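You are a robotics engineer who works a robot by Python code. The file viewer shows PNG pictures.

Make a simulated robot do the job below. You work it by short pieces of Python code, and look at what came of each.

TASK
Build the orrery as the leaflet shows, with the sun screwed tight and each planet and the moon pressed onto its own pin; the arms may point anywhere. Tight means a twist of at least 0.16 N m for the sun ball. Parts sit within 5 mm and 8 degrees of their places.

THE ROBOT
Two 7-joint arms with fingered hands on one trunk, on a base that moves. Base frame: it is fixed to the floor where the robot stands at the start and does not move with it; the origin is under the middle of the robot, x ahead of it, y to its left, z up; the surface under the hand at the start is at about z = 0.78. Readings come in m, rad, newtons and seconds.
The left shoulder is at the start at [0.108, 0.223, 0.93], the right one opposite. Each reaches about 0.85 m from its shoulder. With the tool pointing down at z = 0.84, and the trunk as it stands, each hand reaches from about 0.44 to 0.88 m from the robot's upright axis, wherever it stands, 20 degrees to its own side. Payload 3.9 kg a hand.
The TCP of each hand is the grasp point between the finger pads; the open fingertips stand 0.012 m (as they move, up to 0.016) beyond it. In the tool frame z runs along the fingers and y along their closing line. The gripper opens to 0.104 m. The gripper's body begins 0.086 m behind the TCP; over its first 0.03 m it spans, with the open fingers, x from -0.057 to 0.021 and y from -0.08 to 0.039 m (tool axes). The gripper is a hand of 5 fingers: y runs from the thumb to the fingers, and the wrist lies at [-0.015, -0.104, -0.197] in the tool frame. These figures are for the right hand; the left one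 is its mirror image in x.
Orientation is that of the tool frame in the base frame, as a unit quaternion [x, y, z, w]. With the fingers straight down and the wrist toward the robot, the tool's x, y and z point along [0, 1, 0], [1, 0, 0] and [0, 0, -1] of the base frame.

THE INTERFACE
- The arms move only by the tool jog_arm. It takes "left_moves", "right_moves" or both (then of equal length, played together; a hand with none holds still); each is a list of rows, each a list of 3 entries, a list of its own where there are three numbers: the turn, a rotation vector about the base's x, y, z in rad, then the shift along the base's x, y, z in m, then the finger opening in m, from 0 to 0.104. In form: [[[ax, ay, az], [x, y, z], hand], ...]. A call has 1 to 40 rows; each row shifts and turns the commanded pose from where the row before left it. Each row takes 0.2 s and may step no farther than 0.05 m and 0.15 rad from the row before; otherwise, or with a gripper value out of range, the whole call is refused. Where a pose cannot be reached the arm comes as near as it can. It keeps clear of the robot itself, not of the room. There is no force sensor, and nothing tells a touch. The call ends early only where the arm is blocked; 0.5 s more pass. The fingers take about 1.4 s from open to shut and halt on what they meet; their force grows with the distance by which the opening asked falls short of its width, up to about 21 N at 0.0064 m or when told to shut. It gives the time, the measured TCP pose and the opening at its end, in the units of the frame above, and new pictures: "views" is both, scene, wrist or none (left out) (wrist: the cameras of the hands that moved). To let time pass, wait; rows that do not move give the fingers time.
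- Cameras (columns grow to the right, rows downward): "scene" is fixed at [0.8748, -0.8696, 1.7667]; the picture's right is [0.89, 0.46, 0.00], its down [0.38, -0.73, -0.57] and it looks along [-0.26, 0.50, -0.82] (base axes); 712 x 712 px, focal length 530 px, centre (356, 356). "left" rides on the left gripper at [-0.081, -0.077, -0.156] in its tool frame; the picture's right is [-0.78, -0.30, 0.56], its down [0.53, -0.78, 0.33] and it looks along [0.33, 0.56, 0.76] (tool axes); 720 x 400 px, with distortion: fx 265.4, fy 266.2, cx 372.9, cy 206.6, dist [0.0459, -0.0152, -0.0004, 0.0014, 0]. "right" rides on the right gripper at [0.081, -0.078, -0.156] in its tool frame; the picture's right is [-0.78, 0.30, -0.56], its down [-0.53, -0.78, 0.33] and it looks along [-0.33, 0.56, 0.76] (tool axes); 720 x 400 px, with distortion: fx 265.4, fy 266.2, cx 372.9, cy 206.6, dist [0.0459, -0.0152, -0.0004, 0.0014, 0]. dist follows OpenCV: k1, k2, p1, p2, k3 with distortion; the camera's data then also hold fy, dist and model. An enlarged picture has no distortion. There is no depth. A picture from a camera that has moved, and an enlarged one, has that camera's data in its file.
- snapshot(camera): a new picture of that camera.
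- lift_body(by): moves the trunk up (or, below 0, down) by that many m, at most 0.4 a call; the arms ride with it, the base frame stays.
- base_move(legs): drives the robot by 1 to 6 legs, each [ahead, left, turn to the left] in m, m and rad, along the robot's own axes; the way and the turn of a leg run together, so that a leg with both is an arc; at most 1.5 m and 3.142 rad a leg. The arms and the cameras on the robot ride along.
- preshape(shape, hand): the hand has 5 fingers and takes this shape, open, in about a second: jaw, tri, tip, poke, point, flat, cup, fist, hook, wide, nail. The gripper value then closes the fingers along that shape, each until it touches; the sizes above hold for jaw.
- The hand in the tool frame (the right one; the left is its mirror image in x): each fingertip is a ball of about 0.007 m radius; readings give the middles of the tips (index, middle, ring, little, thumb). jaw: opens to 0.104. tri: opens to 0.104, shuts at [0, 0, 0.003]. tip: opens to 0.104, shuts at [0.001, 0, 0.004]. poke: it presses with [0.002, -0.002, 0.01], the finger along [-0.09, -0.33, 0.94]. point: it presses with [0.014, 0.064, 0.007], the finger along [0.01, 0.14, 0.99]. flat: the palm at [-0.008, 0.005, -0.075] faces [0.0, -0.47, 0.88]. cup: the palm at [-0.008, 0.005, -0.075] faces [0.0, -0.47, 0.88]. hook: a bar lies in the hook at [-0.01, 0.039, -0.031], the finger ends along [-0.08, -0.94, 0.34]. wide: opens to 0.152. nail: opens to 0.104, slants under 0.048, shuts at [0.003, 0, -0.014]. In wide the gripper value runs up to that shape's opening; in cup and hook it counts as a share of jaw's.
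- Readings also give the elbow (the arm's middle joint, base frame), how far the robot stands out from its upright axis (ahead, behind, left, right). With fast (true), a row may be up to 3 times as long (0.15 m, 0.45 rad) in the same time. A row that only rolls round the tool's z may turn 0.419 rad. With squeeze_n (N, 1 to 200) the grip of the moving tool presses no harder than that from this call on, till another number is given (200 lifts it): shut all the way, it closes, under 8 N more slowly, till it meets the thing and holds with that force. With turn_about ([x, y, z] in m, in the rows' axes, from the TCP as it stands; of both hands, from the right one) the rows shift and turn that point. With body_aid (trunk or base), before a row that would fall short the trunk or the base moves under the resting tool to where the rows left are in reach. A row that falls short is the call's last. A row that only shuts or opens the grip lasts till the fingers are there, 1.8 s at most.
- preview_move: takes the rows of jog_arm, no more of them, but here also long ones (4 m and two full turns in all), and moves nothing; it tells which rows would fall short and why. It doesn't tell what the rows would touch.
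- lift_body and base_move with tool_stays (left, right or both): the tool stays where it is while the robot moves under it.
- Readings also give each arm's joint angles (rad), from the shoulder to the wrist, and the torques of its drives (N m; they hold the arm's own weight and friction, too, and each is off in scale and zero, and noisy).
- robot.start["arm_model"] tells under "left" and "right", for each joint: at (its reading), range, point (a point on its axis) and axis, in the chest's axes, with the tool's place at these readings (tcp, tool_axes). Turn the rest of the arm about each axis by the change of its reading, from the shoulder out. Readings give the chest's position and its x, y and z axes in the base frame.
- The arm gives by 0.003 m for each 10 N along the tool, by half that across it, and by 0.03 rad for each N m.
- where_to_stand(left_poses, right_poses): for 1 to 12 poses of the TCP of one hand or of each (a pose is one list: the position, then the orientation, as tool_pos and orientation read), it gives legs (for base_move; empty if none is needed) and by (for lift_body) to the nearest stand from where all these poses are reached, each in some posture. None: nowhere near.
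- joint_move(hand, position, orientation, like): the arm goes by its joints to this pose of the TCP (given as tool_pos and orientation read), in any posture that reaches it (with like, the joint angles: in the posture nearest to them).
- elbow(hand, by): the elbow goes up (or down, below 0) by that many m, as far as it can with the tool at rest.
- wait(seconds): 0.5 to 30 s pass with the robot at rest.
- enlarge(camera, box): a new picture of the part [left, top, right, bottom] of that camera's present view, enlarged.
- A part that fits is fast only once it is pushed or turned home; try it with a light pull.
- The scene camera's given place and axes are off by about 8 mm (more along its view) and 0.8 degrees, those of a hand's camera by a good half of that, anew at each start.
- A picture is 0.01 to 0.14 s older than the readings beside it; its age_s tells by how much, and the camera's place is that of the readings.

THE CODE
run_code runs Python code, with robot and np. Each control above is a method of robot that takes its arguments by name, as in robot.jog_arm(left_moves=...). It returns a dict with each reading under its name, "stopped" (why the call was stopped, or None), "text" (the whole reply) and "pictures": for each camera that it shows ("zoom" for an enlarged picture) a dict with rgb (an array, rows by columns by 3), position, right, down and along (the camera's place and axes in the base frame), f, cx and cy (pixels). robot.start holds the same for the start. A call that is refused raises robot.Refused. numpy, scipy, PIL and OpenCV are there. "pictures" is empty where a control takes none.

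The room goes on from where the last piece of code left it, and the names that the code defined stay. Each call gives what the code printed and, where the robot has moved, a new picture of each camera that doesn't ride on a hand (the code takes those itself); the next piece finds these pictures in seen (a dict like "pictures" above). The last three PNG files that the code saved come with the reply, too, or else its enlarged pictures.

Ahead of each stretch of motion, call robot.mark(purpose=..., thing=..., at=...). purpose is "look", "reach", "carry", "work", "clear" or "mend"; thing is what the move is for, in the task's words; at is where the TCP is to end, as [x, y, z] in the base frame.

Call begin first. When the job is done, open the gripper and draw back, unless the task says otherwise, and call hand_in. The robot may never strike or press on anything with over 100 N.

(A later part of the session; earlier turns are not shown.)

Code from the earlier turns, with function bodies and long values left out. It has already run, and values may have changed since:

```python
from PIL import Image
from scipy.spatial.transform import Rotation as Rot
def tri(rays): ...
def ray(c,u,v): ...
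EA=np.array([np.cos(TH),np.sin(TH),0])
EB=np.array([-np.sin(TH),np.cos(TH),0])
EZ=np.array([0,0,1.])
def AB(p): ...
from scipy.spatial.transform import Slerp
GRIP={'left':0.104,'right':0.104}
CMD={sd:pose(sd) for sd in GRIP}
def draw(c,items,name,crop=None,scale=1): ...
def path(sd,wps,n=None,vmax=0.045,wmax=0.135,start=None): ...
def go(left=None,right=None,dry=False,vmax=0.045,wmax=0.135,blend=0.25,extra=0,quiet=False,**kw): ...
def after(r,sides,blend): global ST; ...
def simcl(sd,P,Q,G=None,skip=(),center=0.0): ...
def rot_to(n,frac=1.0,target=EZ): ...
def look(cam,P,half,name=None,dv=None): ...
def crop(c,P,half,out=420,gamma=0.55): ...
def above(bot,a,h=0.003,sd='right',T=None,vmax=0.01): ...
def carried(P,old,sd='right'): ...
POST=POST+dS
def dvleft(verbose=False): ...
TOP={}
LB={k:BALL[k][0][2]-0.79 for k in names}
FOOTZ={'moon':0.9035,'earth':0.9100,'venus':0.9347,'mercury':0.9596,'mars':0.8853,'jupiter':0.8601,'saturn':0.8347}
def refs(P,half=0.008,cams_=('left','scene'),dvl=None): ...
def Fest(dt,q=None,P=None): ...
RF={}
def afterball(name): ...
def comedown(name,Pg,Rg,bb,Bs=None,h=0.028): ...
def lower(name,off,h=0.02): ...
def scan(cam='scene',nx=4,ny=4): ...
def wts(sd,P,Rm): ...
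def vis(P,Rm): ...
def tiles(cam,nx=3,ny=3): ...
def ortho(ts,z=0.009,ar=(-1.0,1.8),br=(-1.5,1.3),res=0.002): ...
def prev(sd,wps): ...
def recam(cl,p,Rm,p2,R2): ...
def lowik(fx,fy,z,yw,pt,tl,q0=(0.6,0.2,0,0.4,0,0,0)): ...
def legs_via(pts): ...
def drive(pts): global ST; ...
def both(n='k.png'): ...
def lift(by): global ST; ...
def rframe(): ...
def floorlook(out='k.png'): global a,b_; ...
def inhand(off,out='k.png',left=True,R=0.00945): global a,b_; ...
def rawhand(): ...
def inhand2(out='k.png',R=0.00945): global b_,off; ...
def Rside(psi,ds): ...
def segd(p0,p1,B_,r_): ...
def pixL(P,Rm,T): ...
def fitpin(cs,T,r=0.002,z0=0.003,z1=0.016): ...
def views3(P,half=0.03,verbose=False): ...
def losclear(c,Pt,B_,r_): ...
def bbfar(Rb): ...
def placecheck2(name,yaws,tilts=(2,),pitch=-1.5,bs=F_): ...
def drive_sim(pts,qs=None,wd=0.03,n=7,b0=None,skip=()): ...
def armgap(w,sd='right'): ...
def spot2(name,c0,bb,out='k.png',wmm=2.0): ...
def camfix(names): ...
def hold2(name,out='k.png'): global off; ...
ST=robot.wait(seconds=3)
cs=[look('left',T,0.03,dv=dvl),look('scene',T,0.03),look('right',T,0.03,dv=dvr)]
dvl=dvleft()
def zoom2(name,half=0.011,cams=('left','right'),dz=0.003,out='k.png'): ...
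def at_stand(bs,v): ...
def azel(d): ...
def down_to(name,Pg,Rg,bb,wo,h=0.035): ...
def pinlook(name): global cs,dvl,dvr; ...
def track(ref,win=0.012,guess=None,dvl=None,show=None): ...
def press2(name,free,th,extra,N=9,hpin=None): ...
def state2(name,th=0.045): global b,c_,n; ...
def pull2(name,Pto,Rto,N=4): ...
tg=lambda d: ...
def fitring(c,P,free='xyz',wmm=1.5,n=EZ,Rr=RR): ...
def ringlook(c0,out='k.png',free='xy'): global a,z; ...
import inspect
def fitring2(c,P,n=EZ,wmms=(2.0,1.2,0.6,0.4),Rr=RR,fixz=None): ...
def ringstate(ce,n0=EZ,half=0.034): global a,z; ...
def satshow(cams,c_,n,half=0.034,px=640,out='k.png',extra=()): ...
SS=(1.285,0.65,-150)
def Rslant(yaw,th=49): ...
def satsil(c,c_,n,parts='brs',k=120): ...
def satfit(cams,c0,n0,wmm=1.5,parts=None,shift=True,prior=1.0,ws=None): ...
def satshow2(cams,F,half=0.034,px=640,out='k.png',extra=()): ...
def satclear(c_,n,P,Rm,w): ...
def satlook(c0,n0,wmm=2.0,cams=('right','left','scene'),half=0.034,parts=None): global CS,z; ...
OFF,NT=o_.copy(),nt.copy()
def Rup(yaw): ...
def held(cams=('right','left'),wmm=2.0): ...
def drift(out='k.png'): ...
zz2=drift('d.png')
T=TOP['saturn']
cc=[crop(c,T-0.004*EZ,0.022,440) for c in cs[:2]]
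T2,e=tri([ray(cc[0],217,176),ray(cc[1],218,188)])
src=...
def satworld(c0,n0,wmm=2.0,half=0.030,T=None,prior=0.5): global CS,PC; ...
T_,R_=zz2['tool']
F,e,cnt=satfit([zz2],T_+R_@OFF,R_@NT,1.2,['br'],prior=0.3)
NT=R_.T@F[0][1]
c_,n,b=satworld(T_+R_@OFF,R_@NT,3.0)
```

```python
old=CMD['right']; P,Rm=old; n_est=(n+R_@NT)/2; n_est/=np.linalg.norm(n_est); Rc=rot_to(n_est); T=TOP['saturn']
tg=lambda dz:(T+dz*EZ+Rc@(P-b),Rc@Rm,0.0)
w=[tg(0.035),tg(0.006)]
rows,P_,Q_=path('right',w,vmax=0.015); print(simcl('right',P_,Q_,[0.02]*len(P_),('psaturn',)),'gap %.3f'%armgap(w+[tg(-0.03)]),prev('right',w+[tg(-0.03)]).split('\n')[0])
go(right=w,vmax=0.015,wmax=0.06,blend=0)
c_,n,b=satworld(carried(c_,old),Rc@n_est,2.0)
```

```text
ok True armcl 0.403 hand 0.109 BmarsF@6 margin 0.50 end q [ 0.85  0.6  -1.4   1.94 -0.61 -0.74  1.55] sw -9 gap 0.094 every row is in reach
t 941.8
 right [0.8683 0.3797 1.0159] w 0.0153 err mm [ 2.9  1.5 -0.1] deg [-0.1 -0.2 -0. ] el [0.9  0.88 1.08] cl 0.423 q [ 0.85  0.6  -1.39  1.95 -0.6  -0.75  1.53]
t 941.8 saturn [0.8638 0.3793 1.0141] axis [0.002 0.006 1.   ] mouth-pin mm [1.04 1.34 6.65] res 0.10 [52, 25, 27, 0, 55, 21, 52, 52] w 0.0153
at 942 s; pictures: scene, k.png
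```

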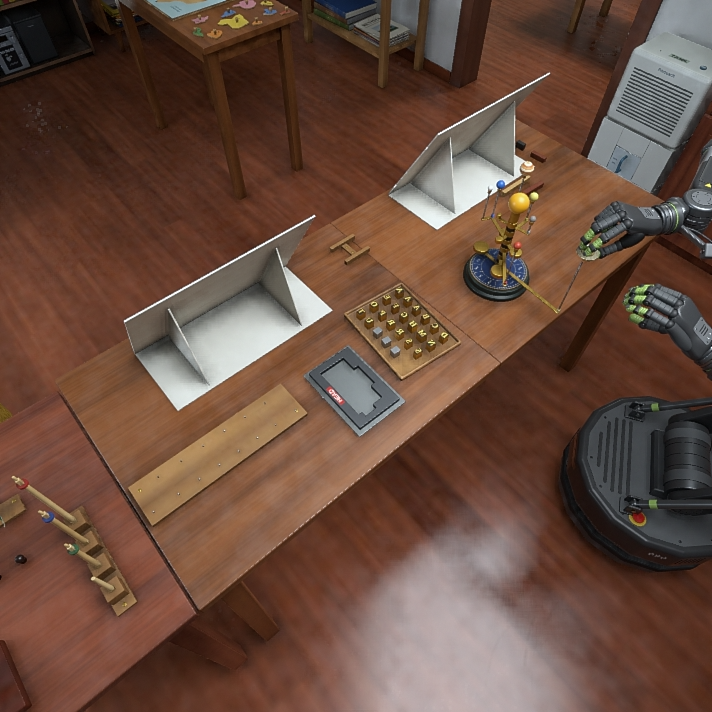

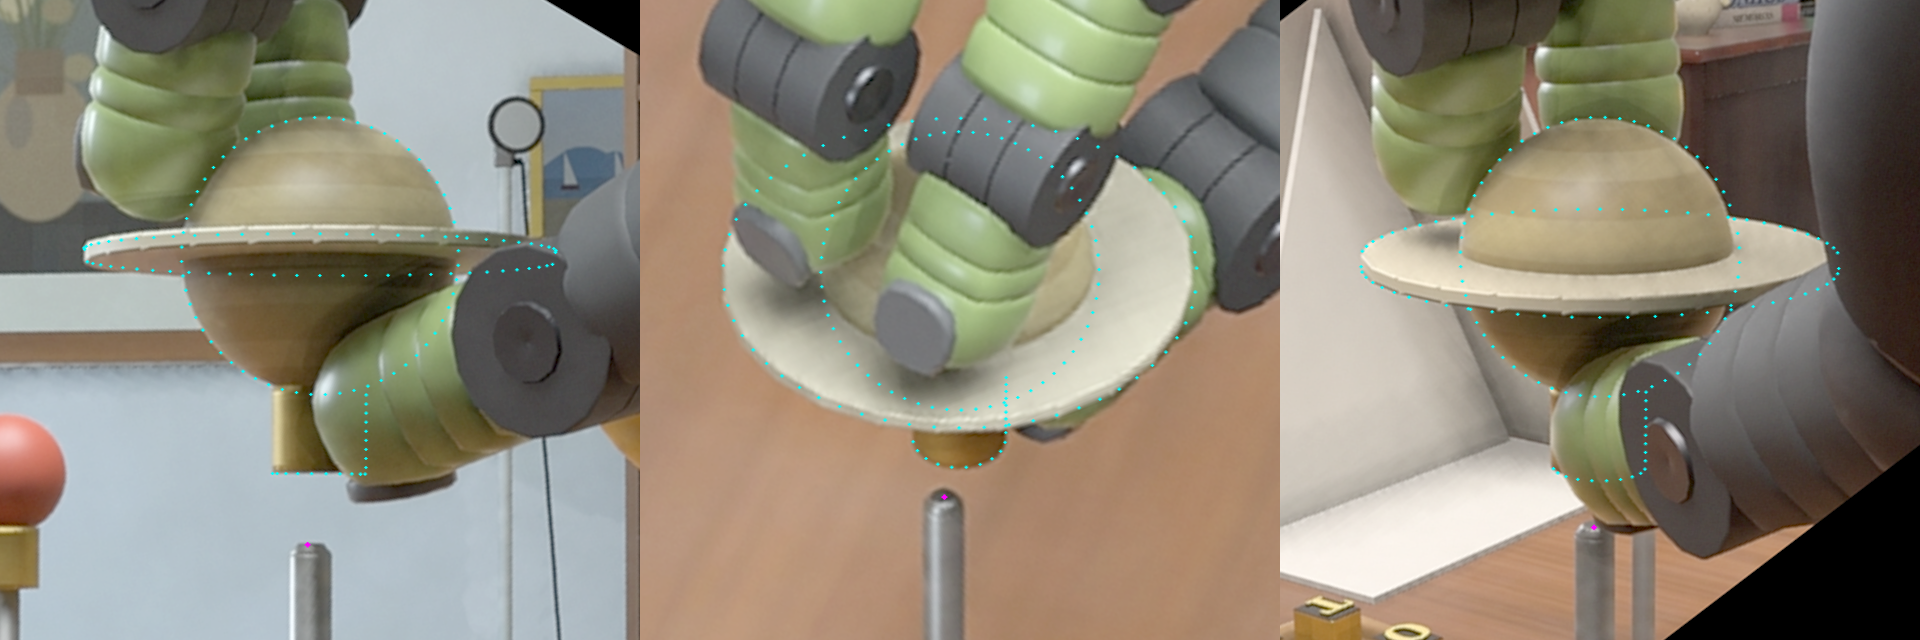

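```python
b=TOP['saturn']+0.00103*EA+0.0012*EB+0.0067*EZ; c_=b+LB['saturn']*n; old=CMD['right']
above(b,EZ,0.0025,T=TOP['saturn'])
c_,n,b=satworld(carried(c_,old),n,1.5); import shutil; shutil.copy('k.png','d.png')
cc=zoom2('saturn',cams=('left','scene'))
```

```text
t 942.4
 right [0.8664 0.377  1.0122] w 0.0153 err mm [ 2.  -0.   0.4] deg [-0.1 -0.3 -0.1] el [0.9  0.87 1.08] cl 0.424 q [ 0.84  0.59 -1.39  1.93 -0.61 -0.74  1.54]
t 942.4 saturn [0.8623 0.3779 1.0093] axis [0.007 0.011 1.   ] mouth-pin mm [-0.61 -0.11  1.81] res 0.11 [68, 36, 23, 0, 58, 21, 49, 56] w 0.0153
right az 104 el 1, px/mm 30.0
right az 18 el 41, px/mm 30.0
at 942 s; pictures: scene, d.png, k.png
```

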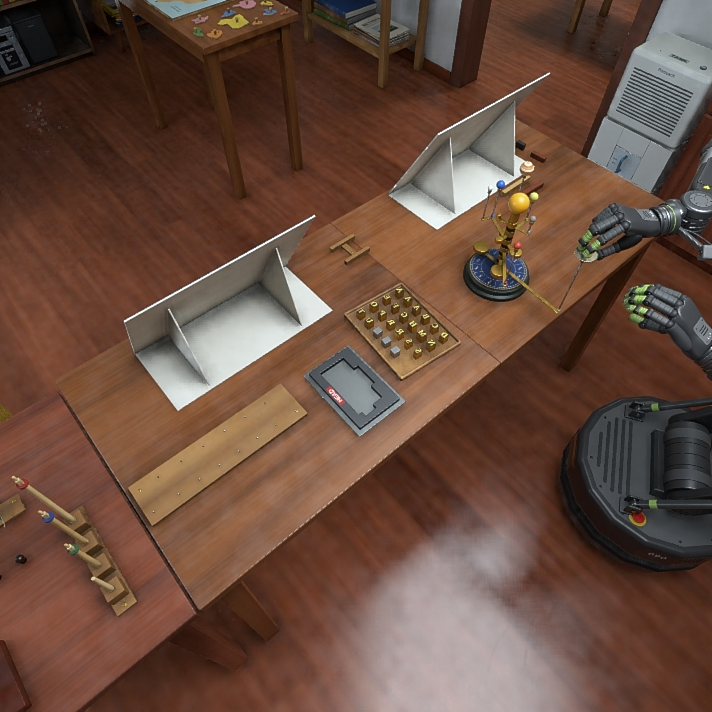

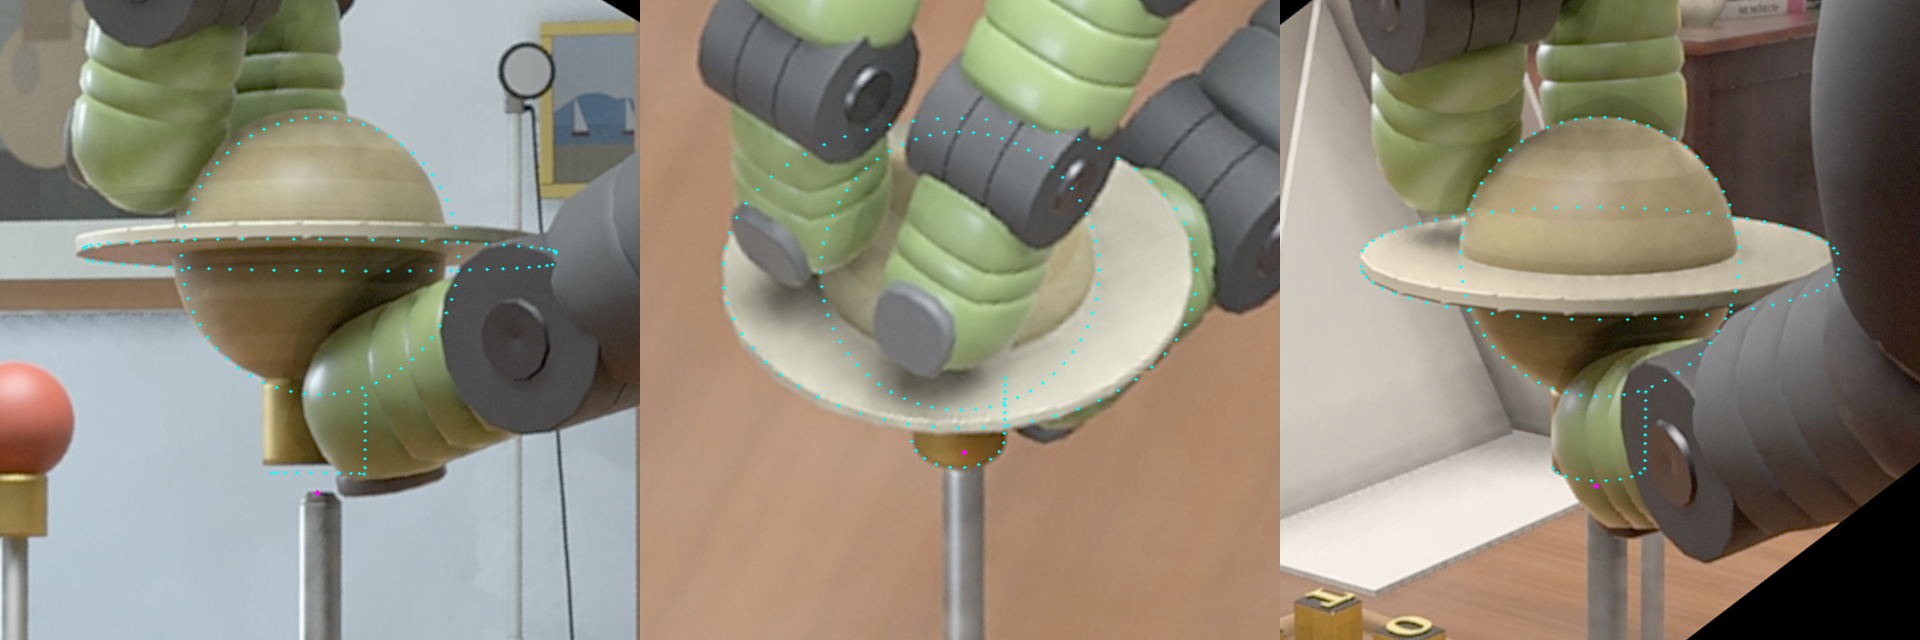

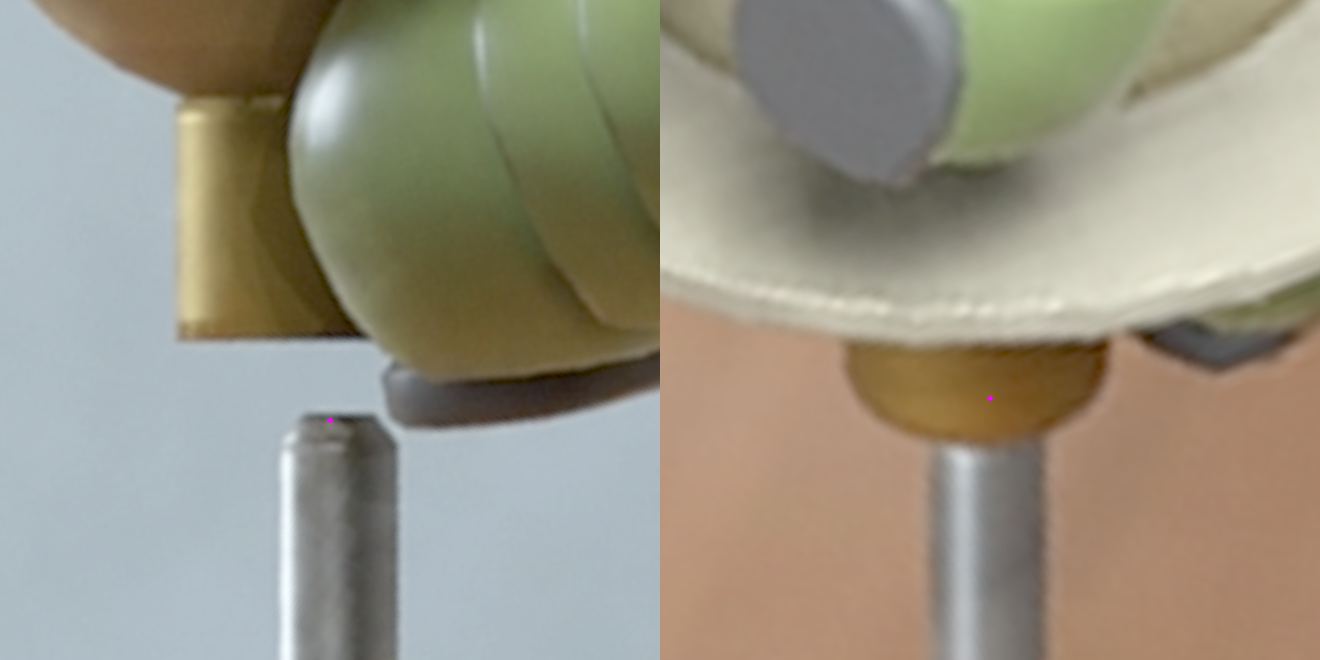

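```python
P,Rm=CMD['right']; old=CMD['right']
go(right=[(P+0.0006*EB-0.0011*EZ,Rm,0.0)],vmax=0.003,blend=0)
cc=zoom2('saturn',cams=('left','scene'))
```

```text
t 942.9
 right [0.8661 0.3792 1.0093] w 0.0153 err mm [ 1.8  1.5 -1.4] deg [-0.1 -0.3 -0.1] el [0.9  0.87 1.07] cl 0.424 q [ 0.83  0.59 -1.39  1.93 -0.61 -0.74  1.54]
right az 104 el 1, px/mm 30.0
right az 18 el 41, px/mm 30.0
at 943 s; pictures: scene, k.png
```

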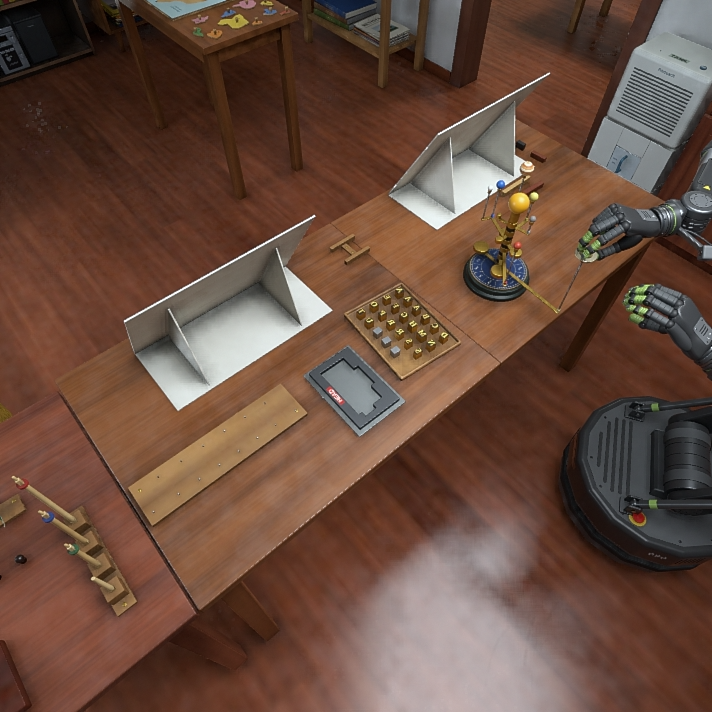

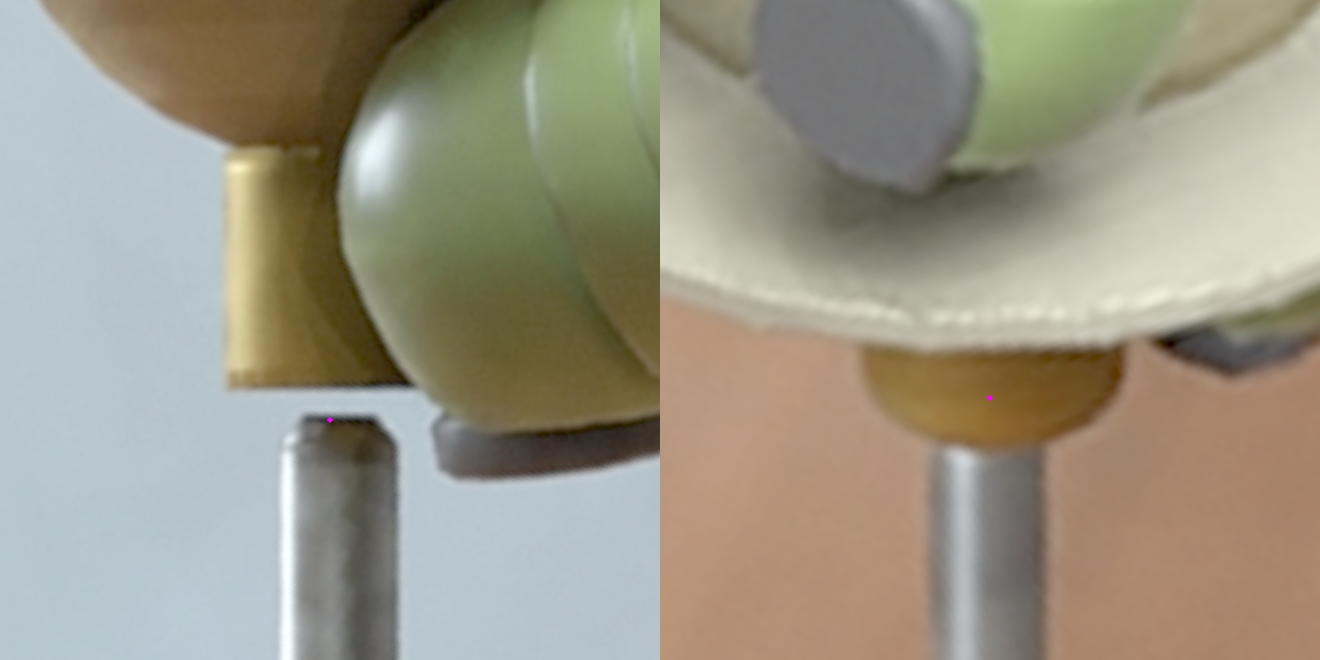

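```python
b=TOP['saturn']+0.0006*EB+0.0009*EZ; c_=b+LB['saturn']*EZ; n=EZ.copy()
P,Rm=CMD['right']; old=CMD['right']
robot.mark(purpose='work',thing='Saturn',at=(P-0.02*EZ).tolist())
go(right=[(P-0.002*EZ,Rm,0.0),(P-0.0052*EZ,Rm,0.0)],vmax=0.003,blend=0)
F_t,sc,e=track(RF['saturn']); dF=F_t-RF['saturn'][0]; print('foot moved mm',(AB(dF)*1000).round(2),sc,ST['right_joint torques'])
c_,n,b=satworld(carried(c_,old),n,1.5); shutil.copy('k.png','d.png')
cc=zoom2('saturn',cams=('left','scene'),dz=-0.002)
TQ0=np.array(ST['right_joint torques']); PE,RE=CMD['right']
```

```text
t 943.6
 right [0.8664 0.3788 1.0066] w 0.0153 err mm [2.  1.2 1.1] deg [-0.  -0.2 -0.2] el [0.9  0.87 1.07] cl 0.424 q [ 0.82  0.59 -1.39  1.92 -0.63 -0.73  1.55]
foot moved mm [0.   0.01 0.1 ] [0.98] [10.24, 0.7, 7.15, 4.62, -0.72, 0.02, 0.1]
t 943.6 saturn [0.8619 0.3788 1.0031] axis [-0.005  0.016  1.   ] mouth-pin mm [-0.76  0.69 -4.36] res 0.10 [64, 39, 21, 0, 55, 21, 58, 55] w 0.0153
right az 104 el 1, px/mm 30.0
right az 18 el 41, px/mm 30.0
at 944 s; pictures: scene, f.png, d.png, k.png
```

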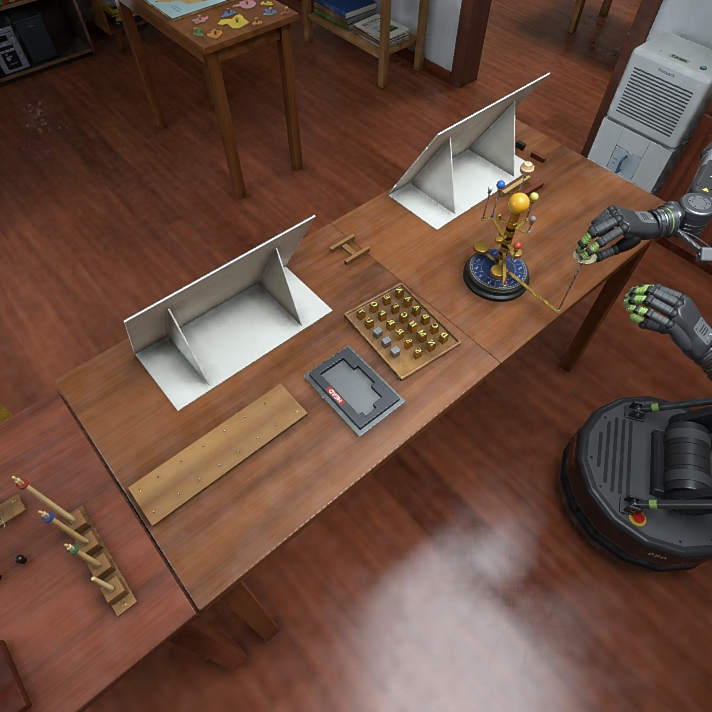

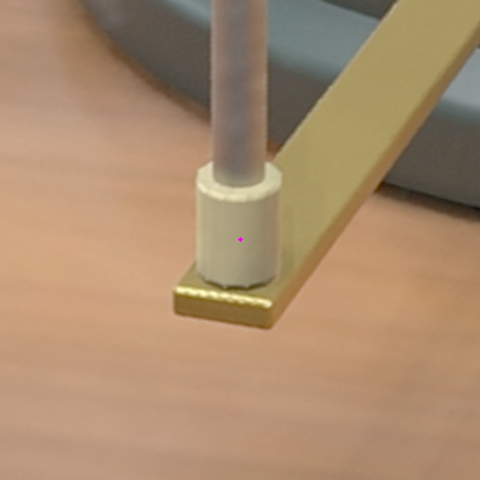

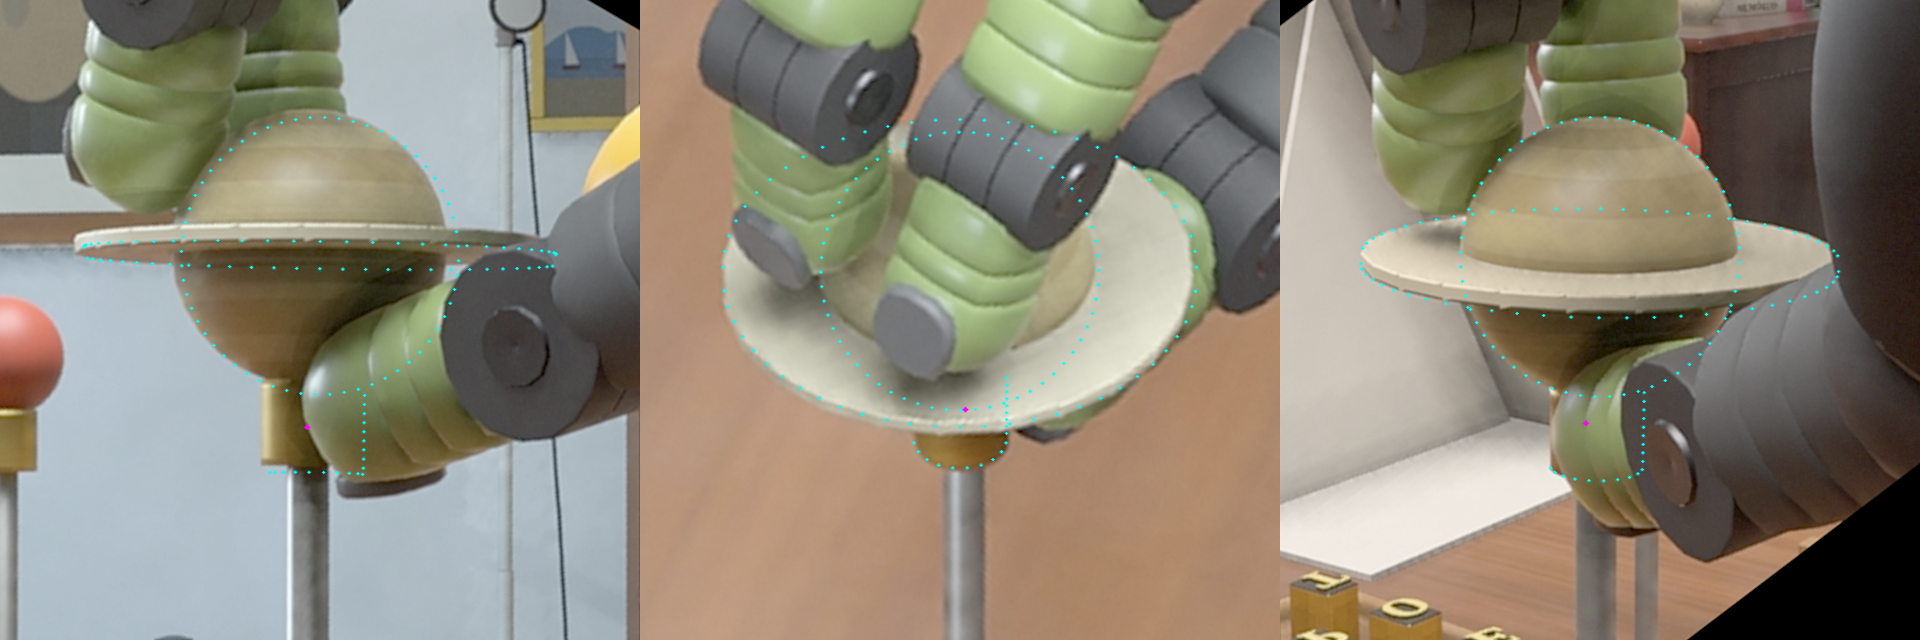

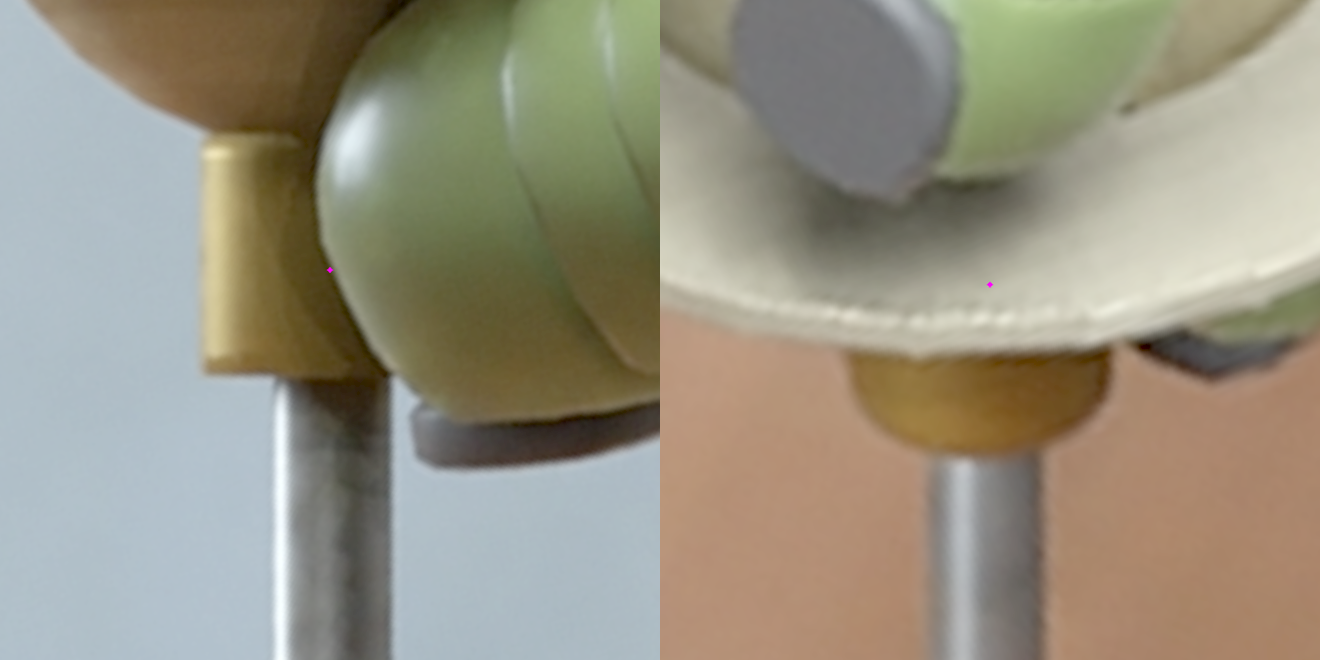

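```python
def satstate(th):
    global c_,n,b
    name='saturn'; T=TOP[name]; u=(T-POST)*[1,1,0]; r_=np.linalg.norm(u); u/=r_; dv=dvleft()
    Ft,sc,e=track(RF[name],guess=RF[name][0]-th*r_*EZ,dvl=dv); dF=Ft-RF[name][0]; th=-dF[2]/r_; ng=(EZ+th*u)/np.linalg.norm(EZ+th*u); hp=T[2]-RF[name][0][2]
    Tn=T+dF+th*hp*u-hp*th*th/2*EZ; cg=Tn+(LB[name]-0.0068)*ng
    L_=look('left',cg-0.008*EZ,0.04,dv=dv); S_=look('scene',cg-0.008*EZ,0.04)
    F,e,cnt=satfitw([L_,S_],cg,ng,2.5,['brs','rs'],shift=[300],prior=1.0); c_,n=F[0]; b=c_-LB[name]*n
    print('t %.1f'%ST['clock'],'foot moved mm',(AB(dF)*1000).round(2),sc,'tilt %.3f'%th,'| axis',AB(n).round(3),'mouth-top',(AB(b-Tn)*1000).round(2),'depth %.2f'%((Tn-b)@ng*1000),'res %.2f'%e,'| force',Fest(np.array(ST['right_joint torques'])-TQ0),'w',ST['right_width'])
    ims=[draw(crop(c,p_-0.008*EZ,0.028,640),[*[Q[::2] for Q in satsil(c,p_,n_).values()],Tn],None) for c,(p_,n_) in zip([L_,S_],F)]
    ims.append(draw(crop(L_,Tn-0.003*EZ,0.0107,640),[Tn,Tn-0.0075*ng],None))
    Image.fromarray(np.hstack(ims)).save('k.png'); return th
c_=TOP['saturn']+(0.0204-0.0036)*EZ; CE=c_.copy()
press2('saturn',0.0039,0.045,0.003,N=9)
th=satstate(0.045)
```

```text
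t 945.1
 right [0.8744 0.3777 0.9906] w 0.0170 err mm [2.  0.9 0.5] deg [-0.   0.2 -0.1] el [0.91 0.87 1.06] cl 0.434 q [ 0.79  0.57 -1.41  1.9  -0.74 -0.74  1.57]
t 945.1 foot moved mm [ 0.01  0.16 -8.4 ] [0.93] tilt 0.045 | axis [0.056 0.006 0.998] mouth-top [-1.85 -0.05 -7.28] depth 7.36 res 0.08 | force [ 0.8  2.5 -2.2] w 0.017
at 945 s; pictures: scene, f.png, k.png
```

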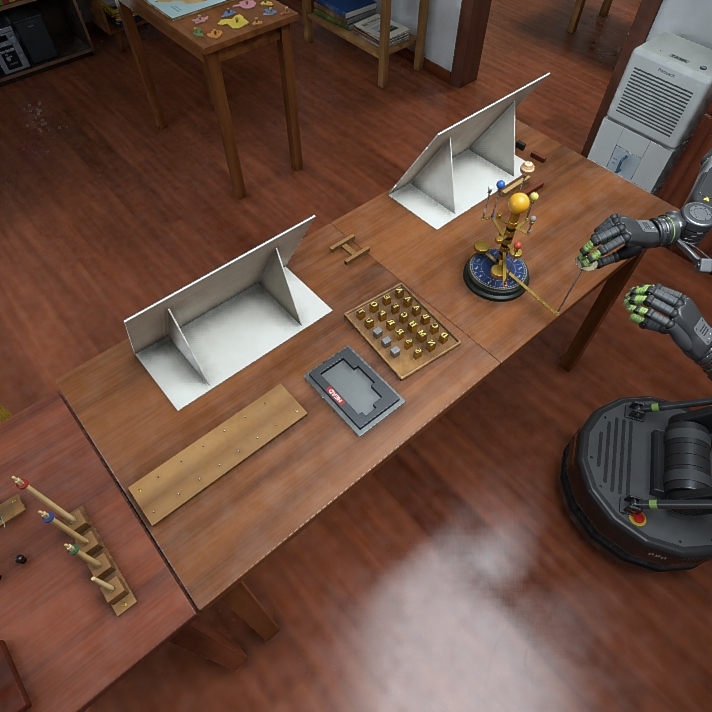

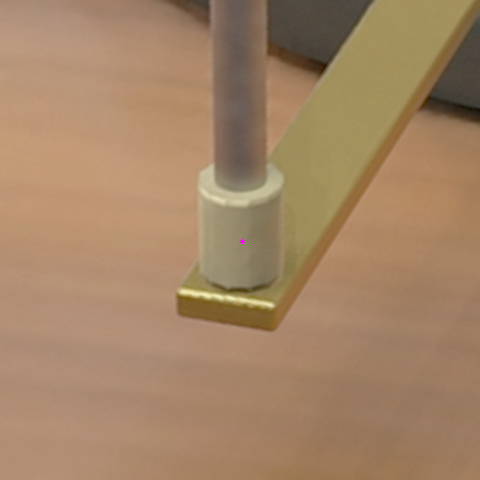

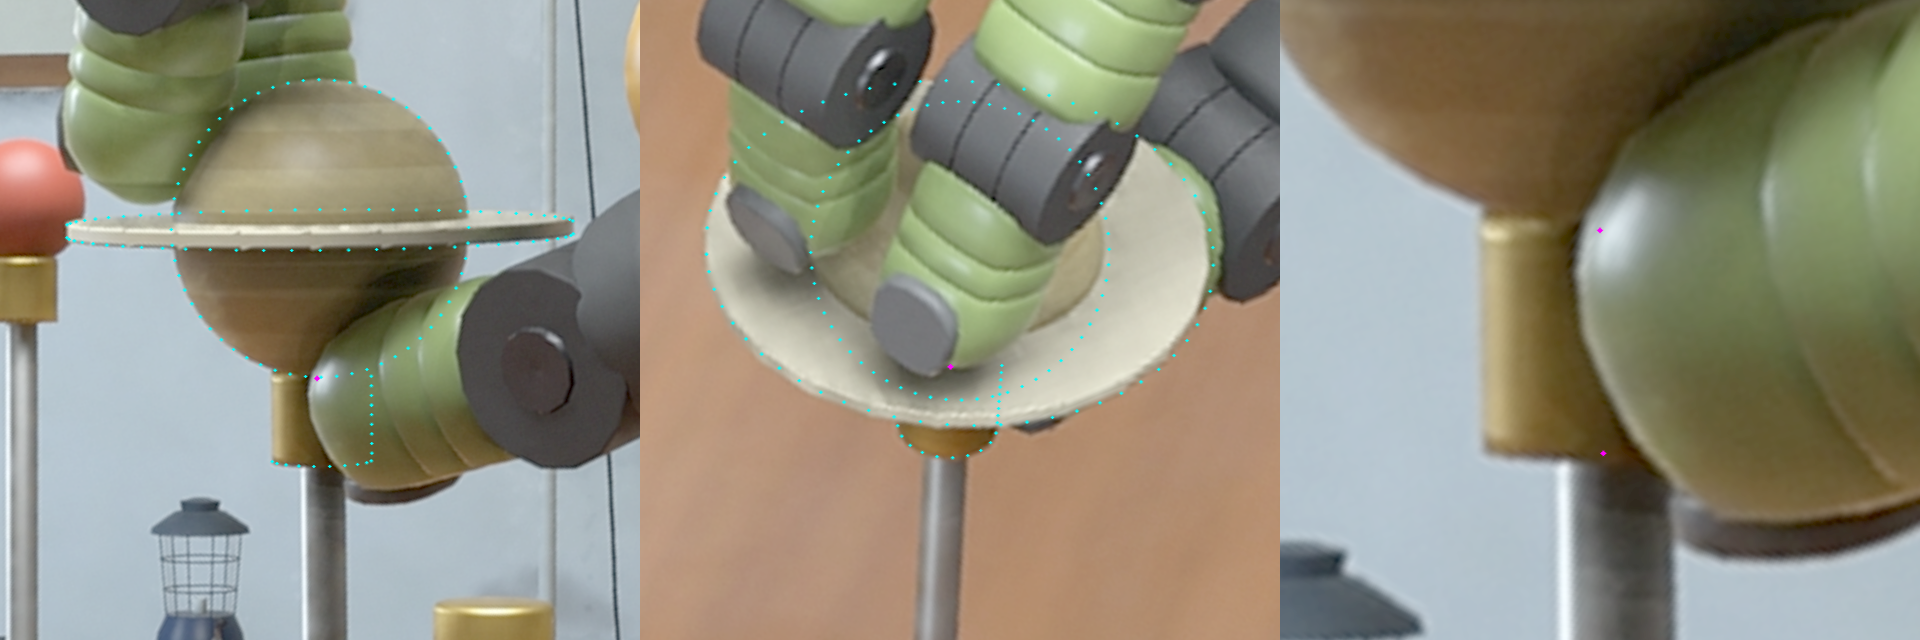

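```python
P,Rm=CMD['right']; u=(TOP['saturn']-POST)*[1,1,0]; r_=np.linalg.norm(u); u/=r_; dth=0.011
D=Rot.from_rotvec(np.cross(EZ,u)*dth).as_matrix(); hp=c_[2]-(FOOTZ['saturn']-0.008)
go(right=[(c_+D@(P-c_)-(r_*dth+0.0012)*EZ+hp*dth*u,D@Rm,0.0)],vmax=0.004,blend=0,squeeze_n=9)
th=satstate(0.056)
```

```text
t 945.8
 right [0.876  0.3766 0.9896] w 0.0171 err mm [ 1.9 -0.1  2.7] deg [-0.3  0.1 -0.1] el [0.91 0.87 1.06] cl 0.436 q [ 0.78  0.56 -1.41  1.89 -0.76 -0.74  1.57]
t 945.8 foot moved mm [ -0.02  -0.24 -10.27] [0.92] tilt 0.055 | axis [0.04  0.008 0.999] mouth-top [-1.9   0.03 -7.46] depth 7.55 res 0.09 | force [ 0.5  1.3 -4.3] w 0.0171
at 946 s; pictures: scene, f.png, k.png
```

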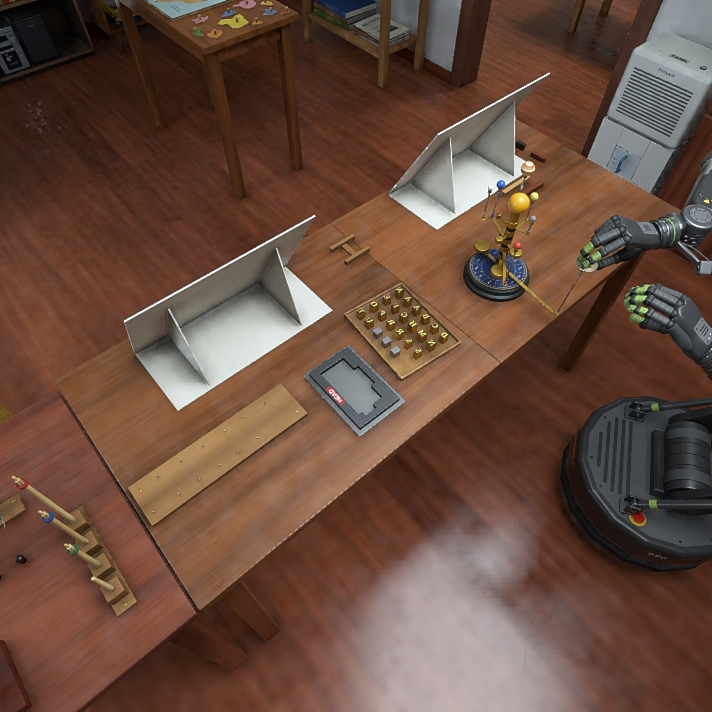

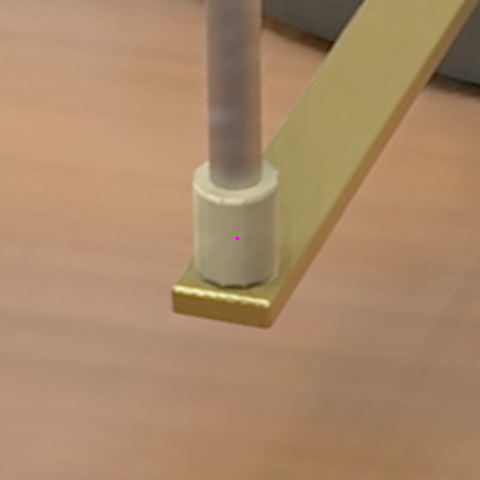

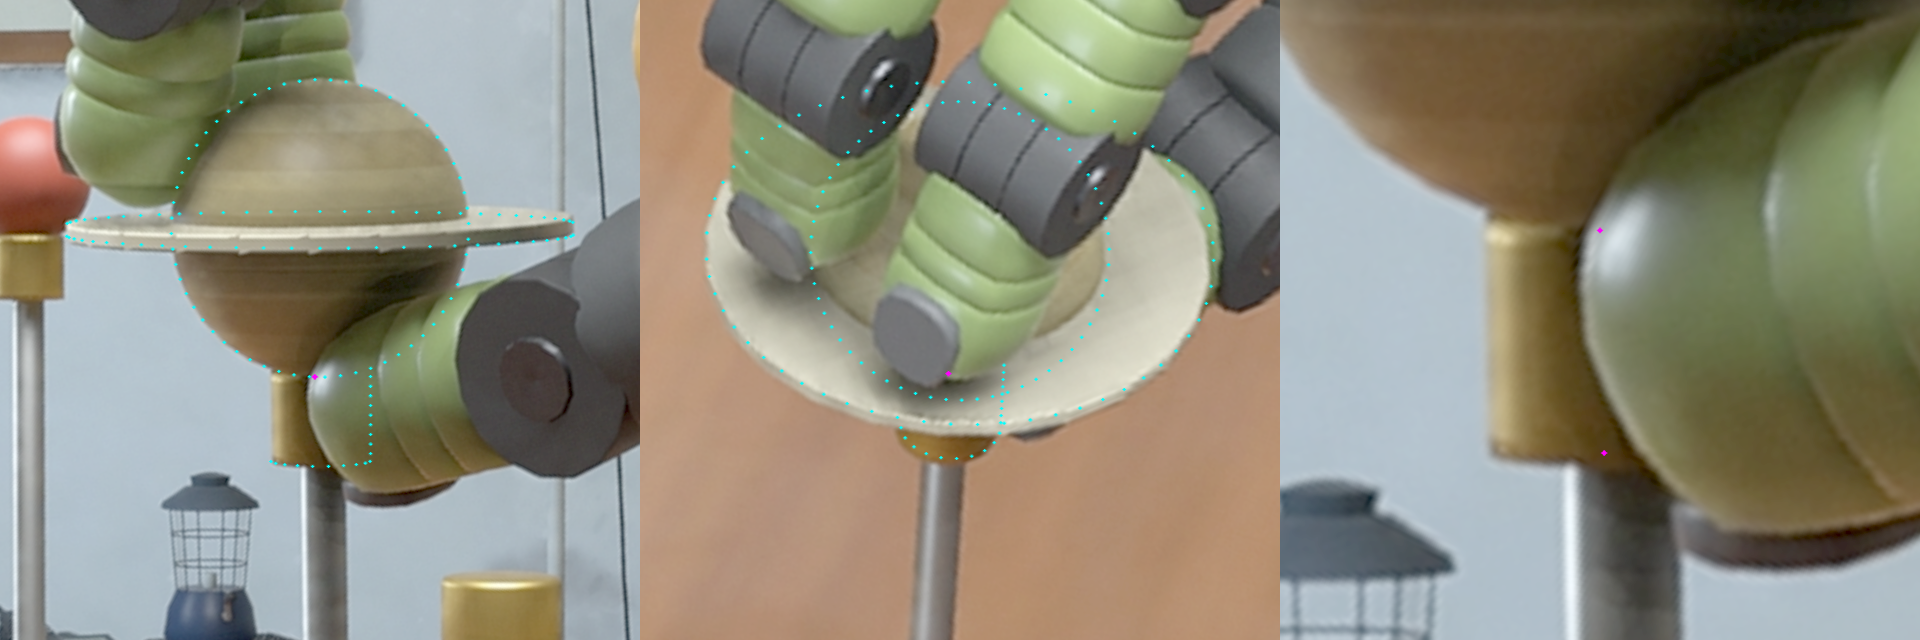

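```python
P,Rm=CMD['right']; Pto=PE-0.0015*EZ-0.002*u; sl=Slerp([0,1],Rot.from_matrix([Rm,RE]))
go(right=[(P+0.7*(Pto-P),sl(0.7).as_matrix(),0.0),(Pto,RE,0.0)],vmax=0.006,blend=0,squeeze_n=4)
th=satstate(-0.014)
```

```text
t 947.2
 right [0.8643 0.378  1.0042] w 0.0158 err mm [2.  0.2 0.2] deg [-0.1 -0.   0.2] el [0.9  0.88 1.07] cl 0.423 q [ 0.82  0.59 -1.39  1.91 -0.64 -0.72  1.56]
t 947.2 foot moved mm [0.03 0.28 2.59] [0.97] tilt -0.014 | axis [-0.018  0.034  0.999] mouth-top [-0.59 -0.41 -7.61] depth 7.60 res 0.10 | force [-0.4  3.1  0.2] w 0.0158
at 947 s; pictures: scene, f.png, k.png
```

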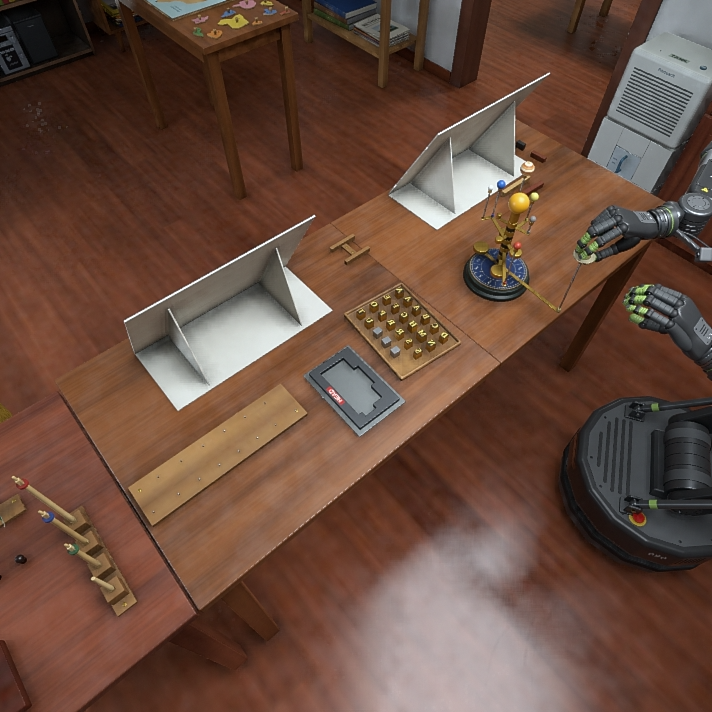

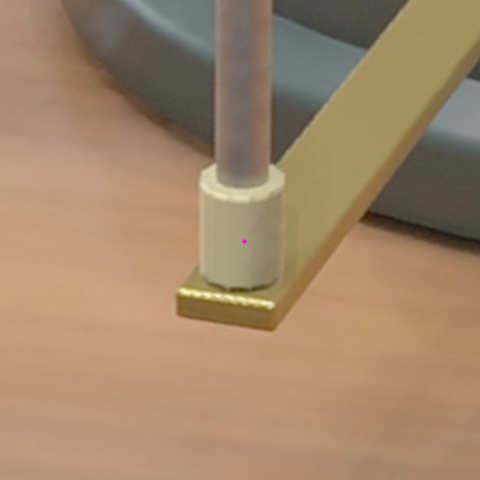

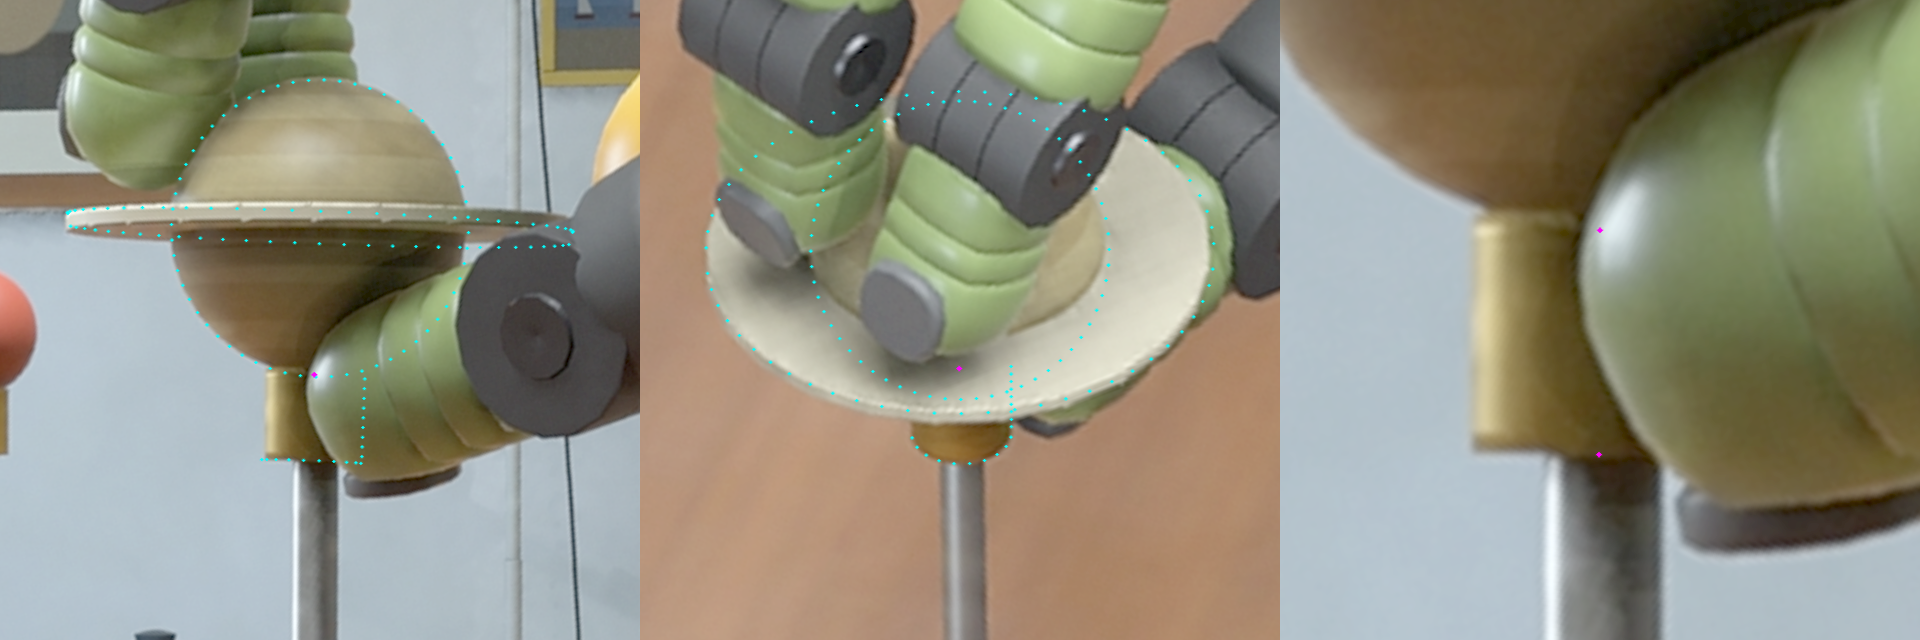

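```python
P,Rm=CMD['right']; d0=-0.002*EZ+0.0017*u; back=-Rm[:,2]; cS_=TOP['saturn']+0.0129*EZ
for s in (0,0.01,0.02,0.03,0.045): print(s,{k:round(float(v),1) for k,v in satclear(cS_,EZ,cS_-Rm@OFF+s*back,Rm,0.058).items()})
steps=[0.008,0.014,0.02,0.026,0.03,0.026,0.016]; Pend=P+d0+sum(steps)*back
print(prev('right',[(Pend,Rm,0.08)]).split('\n')[0],'gap %.3f'%armgap([(Pend,Rm,0.08)]),AB(Pend))
rows=[[[0,0,0],d0.tolist(),0.0],[[0,0,0],[0,0,0],0.058]]+[[[0,0,0],(s*back).tolist(),w_] for s,w_ in zip(steps,np.linspace(0.06,0.085,len(steps)))]
robot.mark(purpose='clear',thing='Saturn',at=Pend.tolist())
r=robot.jog_arm(right_moves=rows,views='wrist'); CMD['right']=(Pend,Rm); GRIP['right']=0.085; after(r,['right'],0)
th=satstate(0.0)
```

```text
0 {'ball': 15.0, 'ring': 18.7, 'stem': 11.7}
0.01 {'ball': 16.2, 'ring': 14.8, 'stem': 18.0}
0.02 {'ball': 20.0, 'ring': 13.6, 'stem': 25.8}
0.03 {'ball': 25.7, 'ring': 16.8, 'stem': 33.7}
0.045 {'ball': 36.5, 'ring': 27.0, 'stem': 46.7}
every row is in reach gap 0.098 [0.9171 0.4722 1.0905]
t 951.2
 right [0.9174 0.4712 1.091 ] w 0.0848 err mm [ 0.3 -1.1  0.5] deg [-0.1 -0.   0.2] el [0.9  0.95 1.12] cl 0.438 q [ 0.89  0.86 -1.4   2.42 -0.45 -0.94  1.41]
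t 951.2 foot moved mm [-0.03 -0.3  -0.41] [0.98] tilt 0.002 | axis [-0.008  0.002  1.   ] mouth-top [ 0.01  0.11 -7.3 ] depth 7.30 res 0.05 | force [ 1.4  2.9 -2.1] w 0.0848
at 951 s; pictures: scene, f.png, k.png
```

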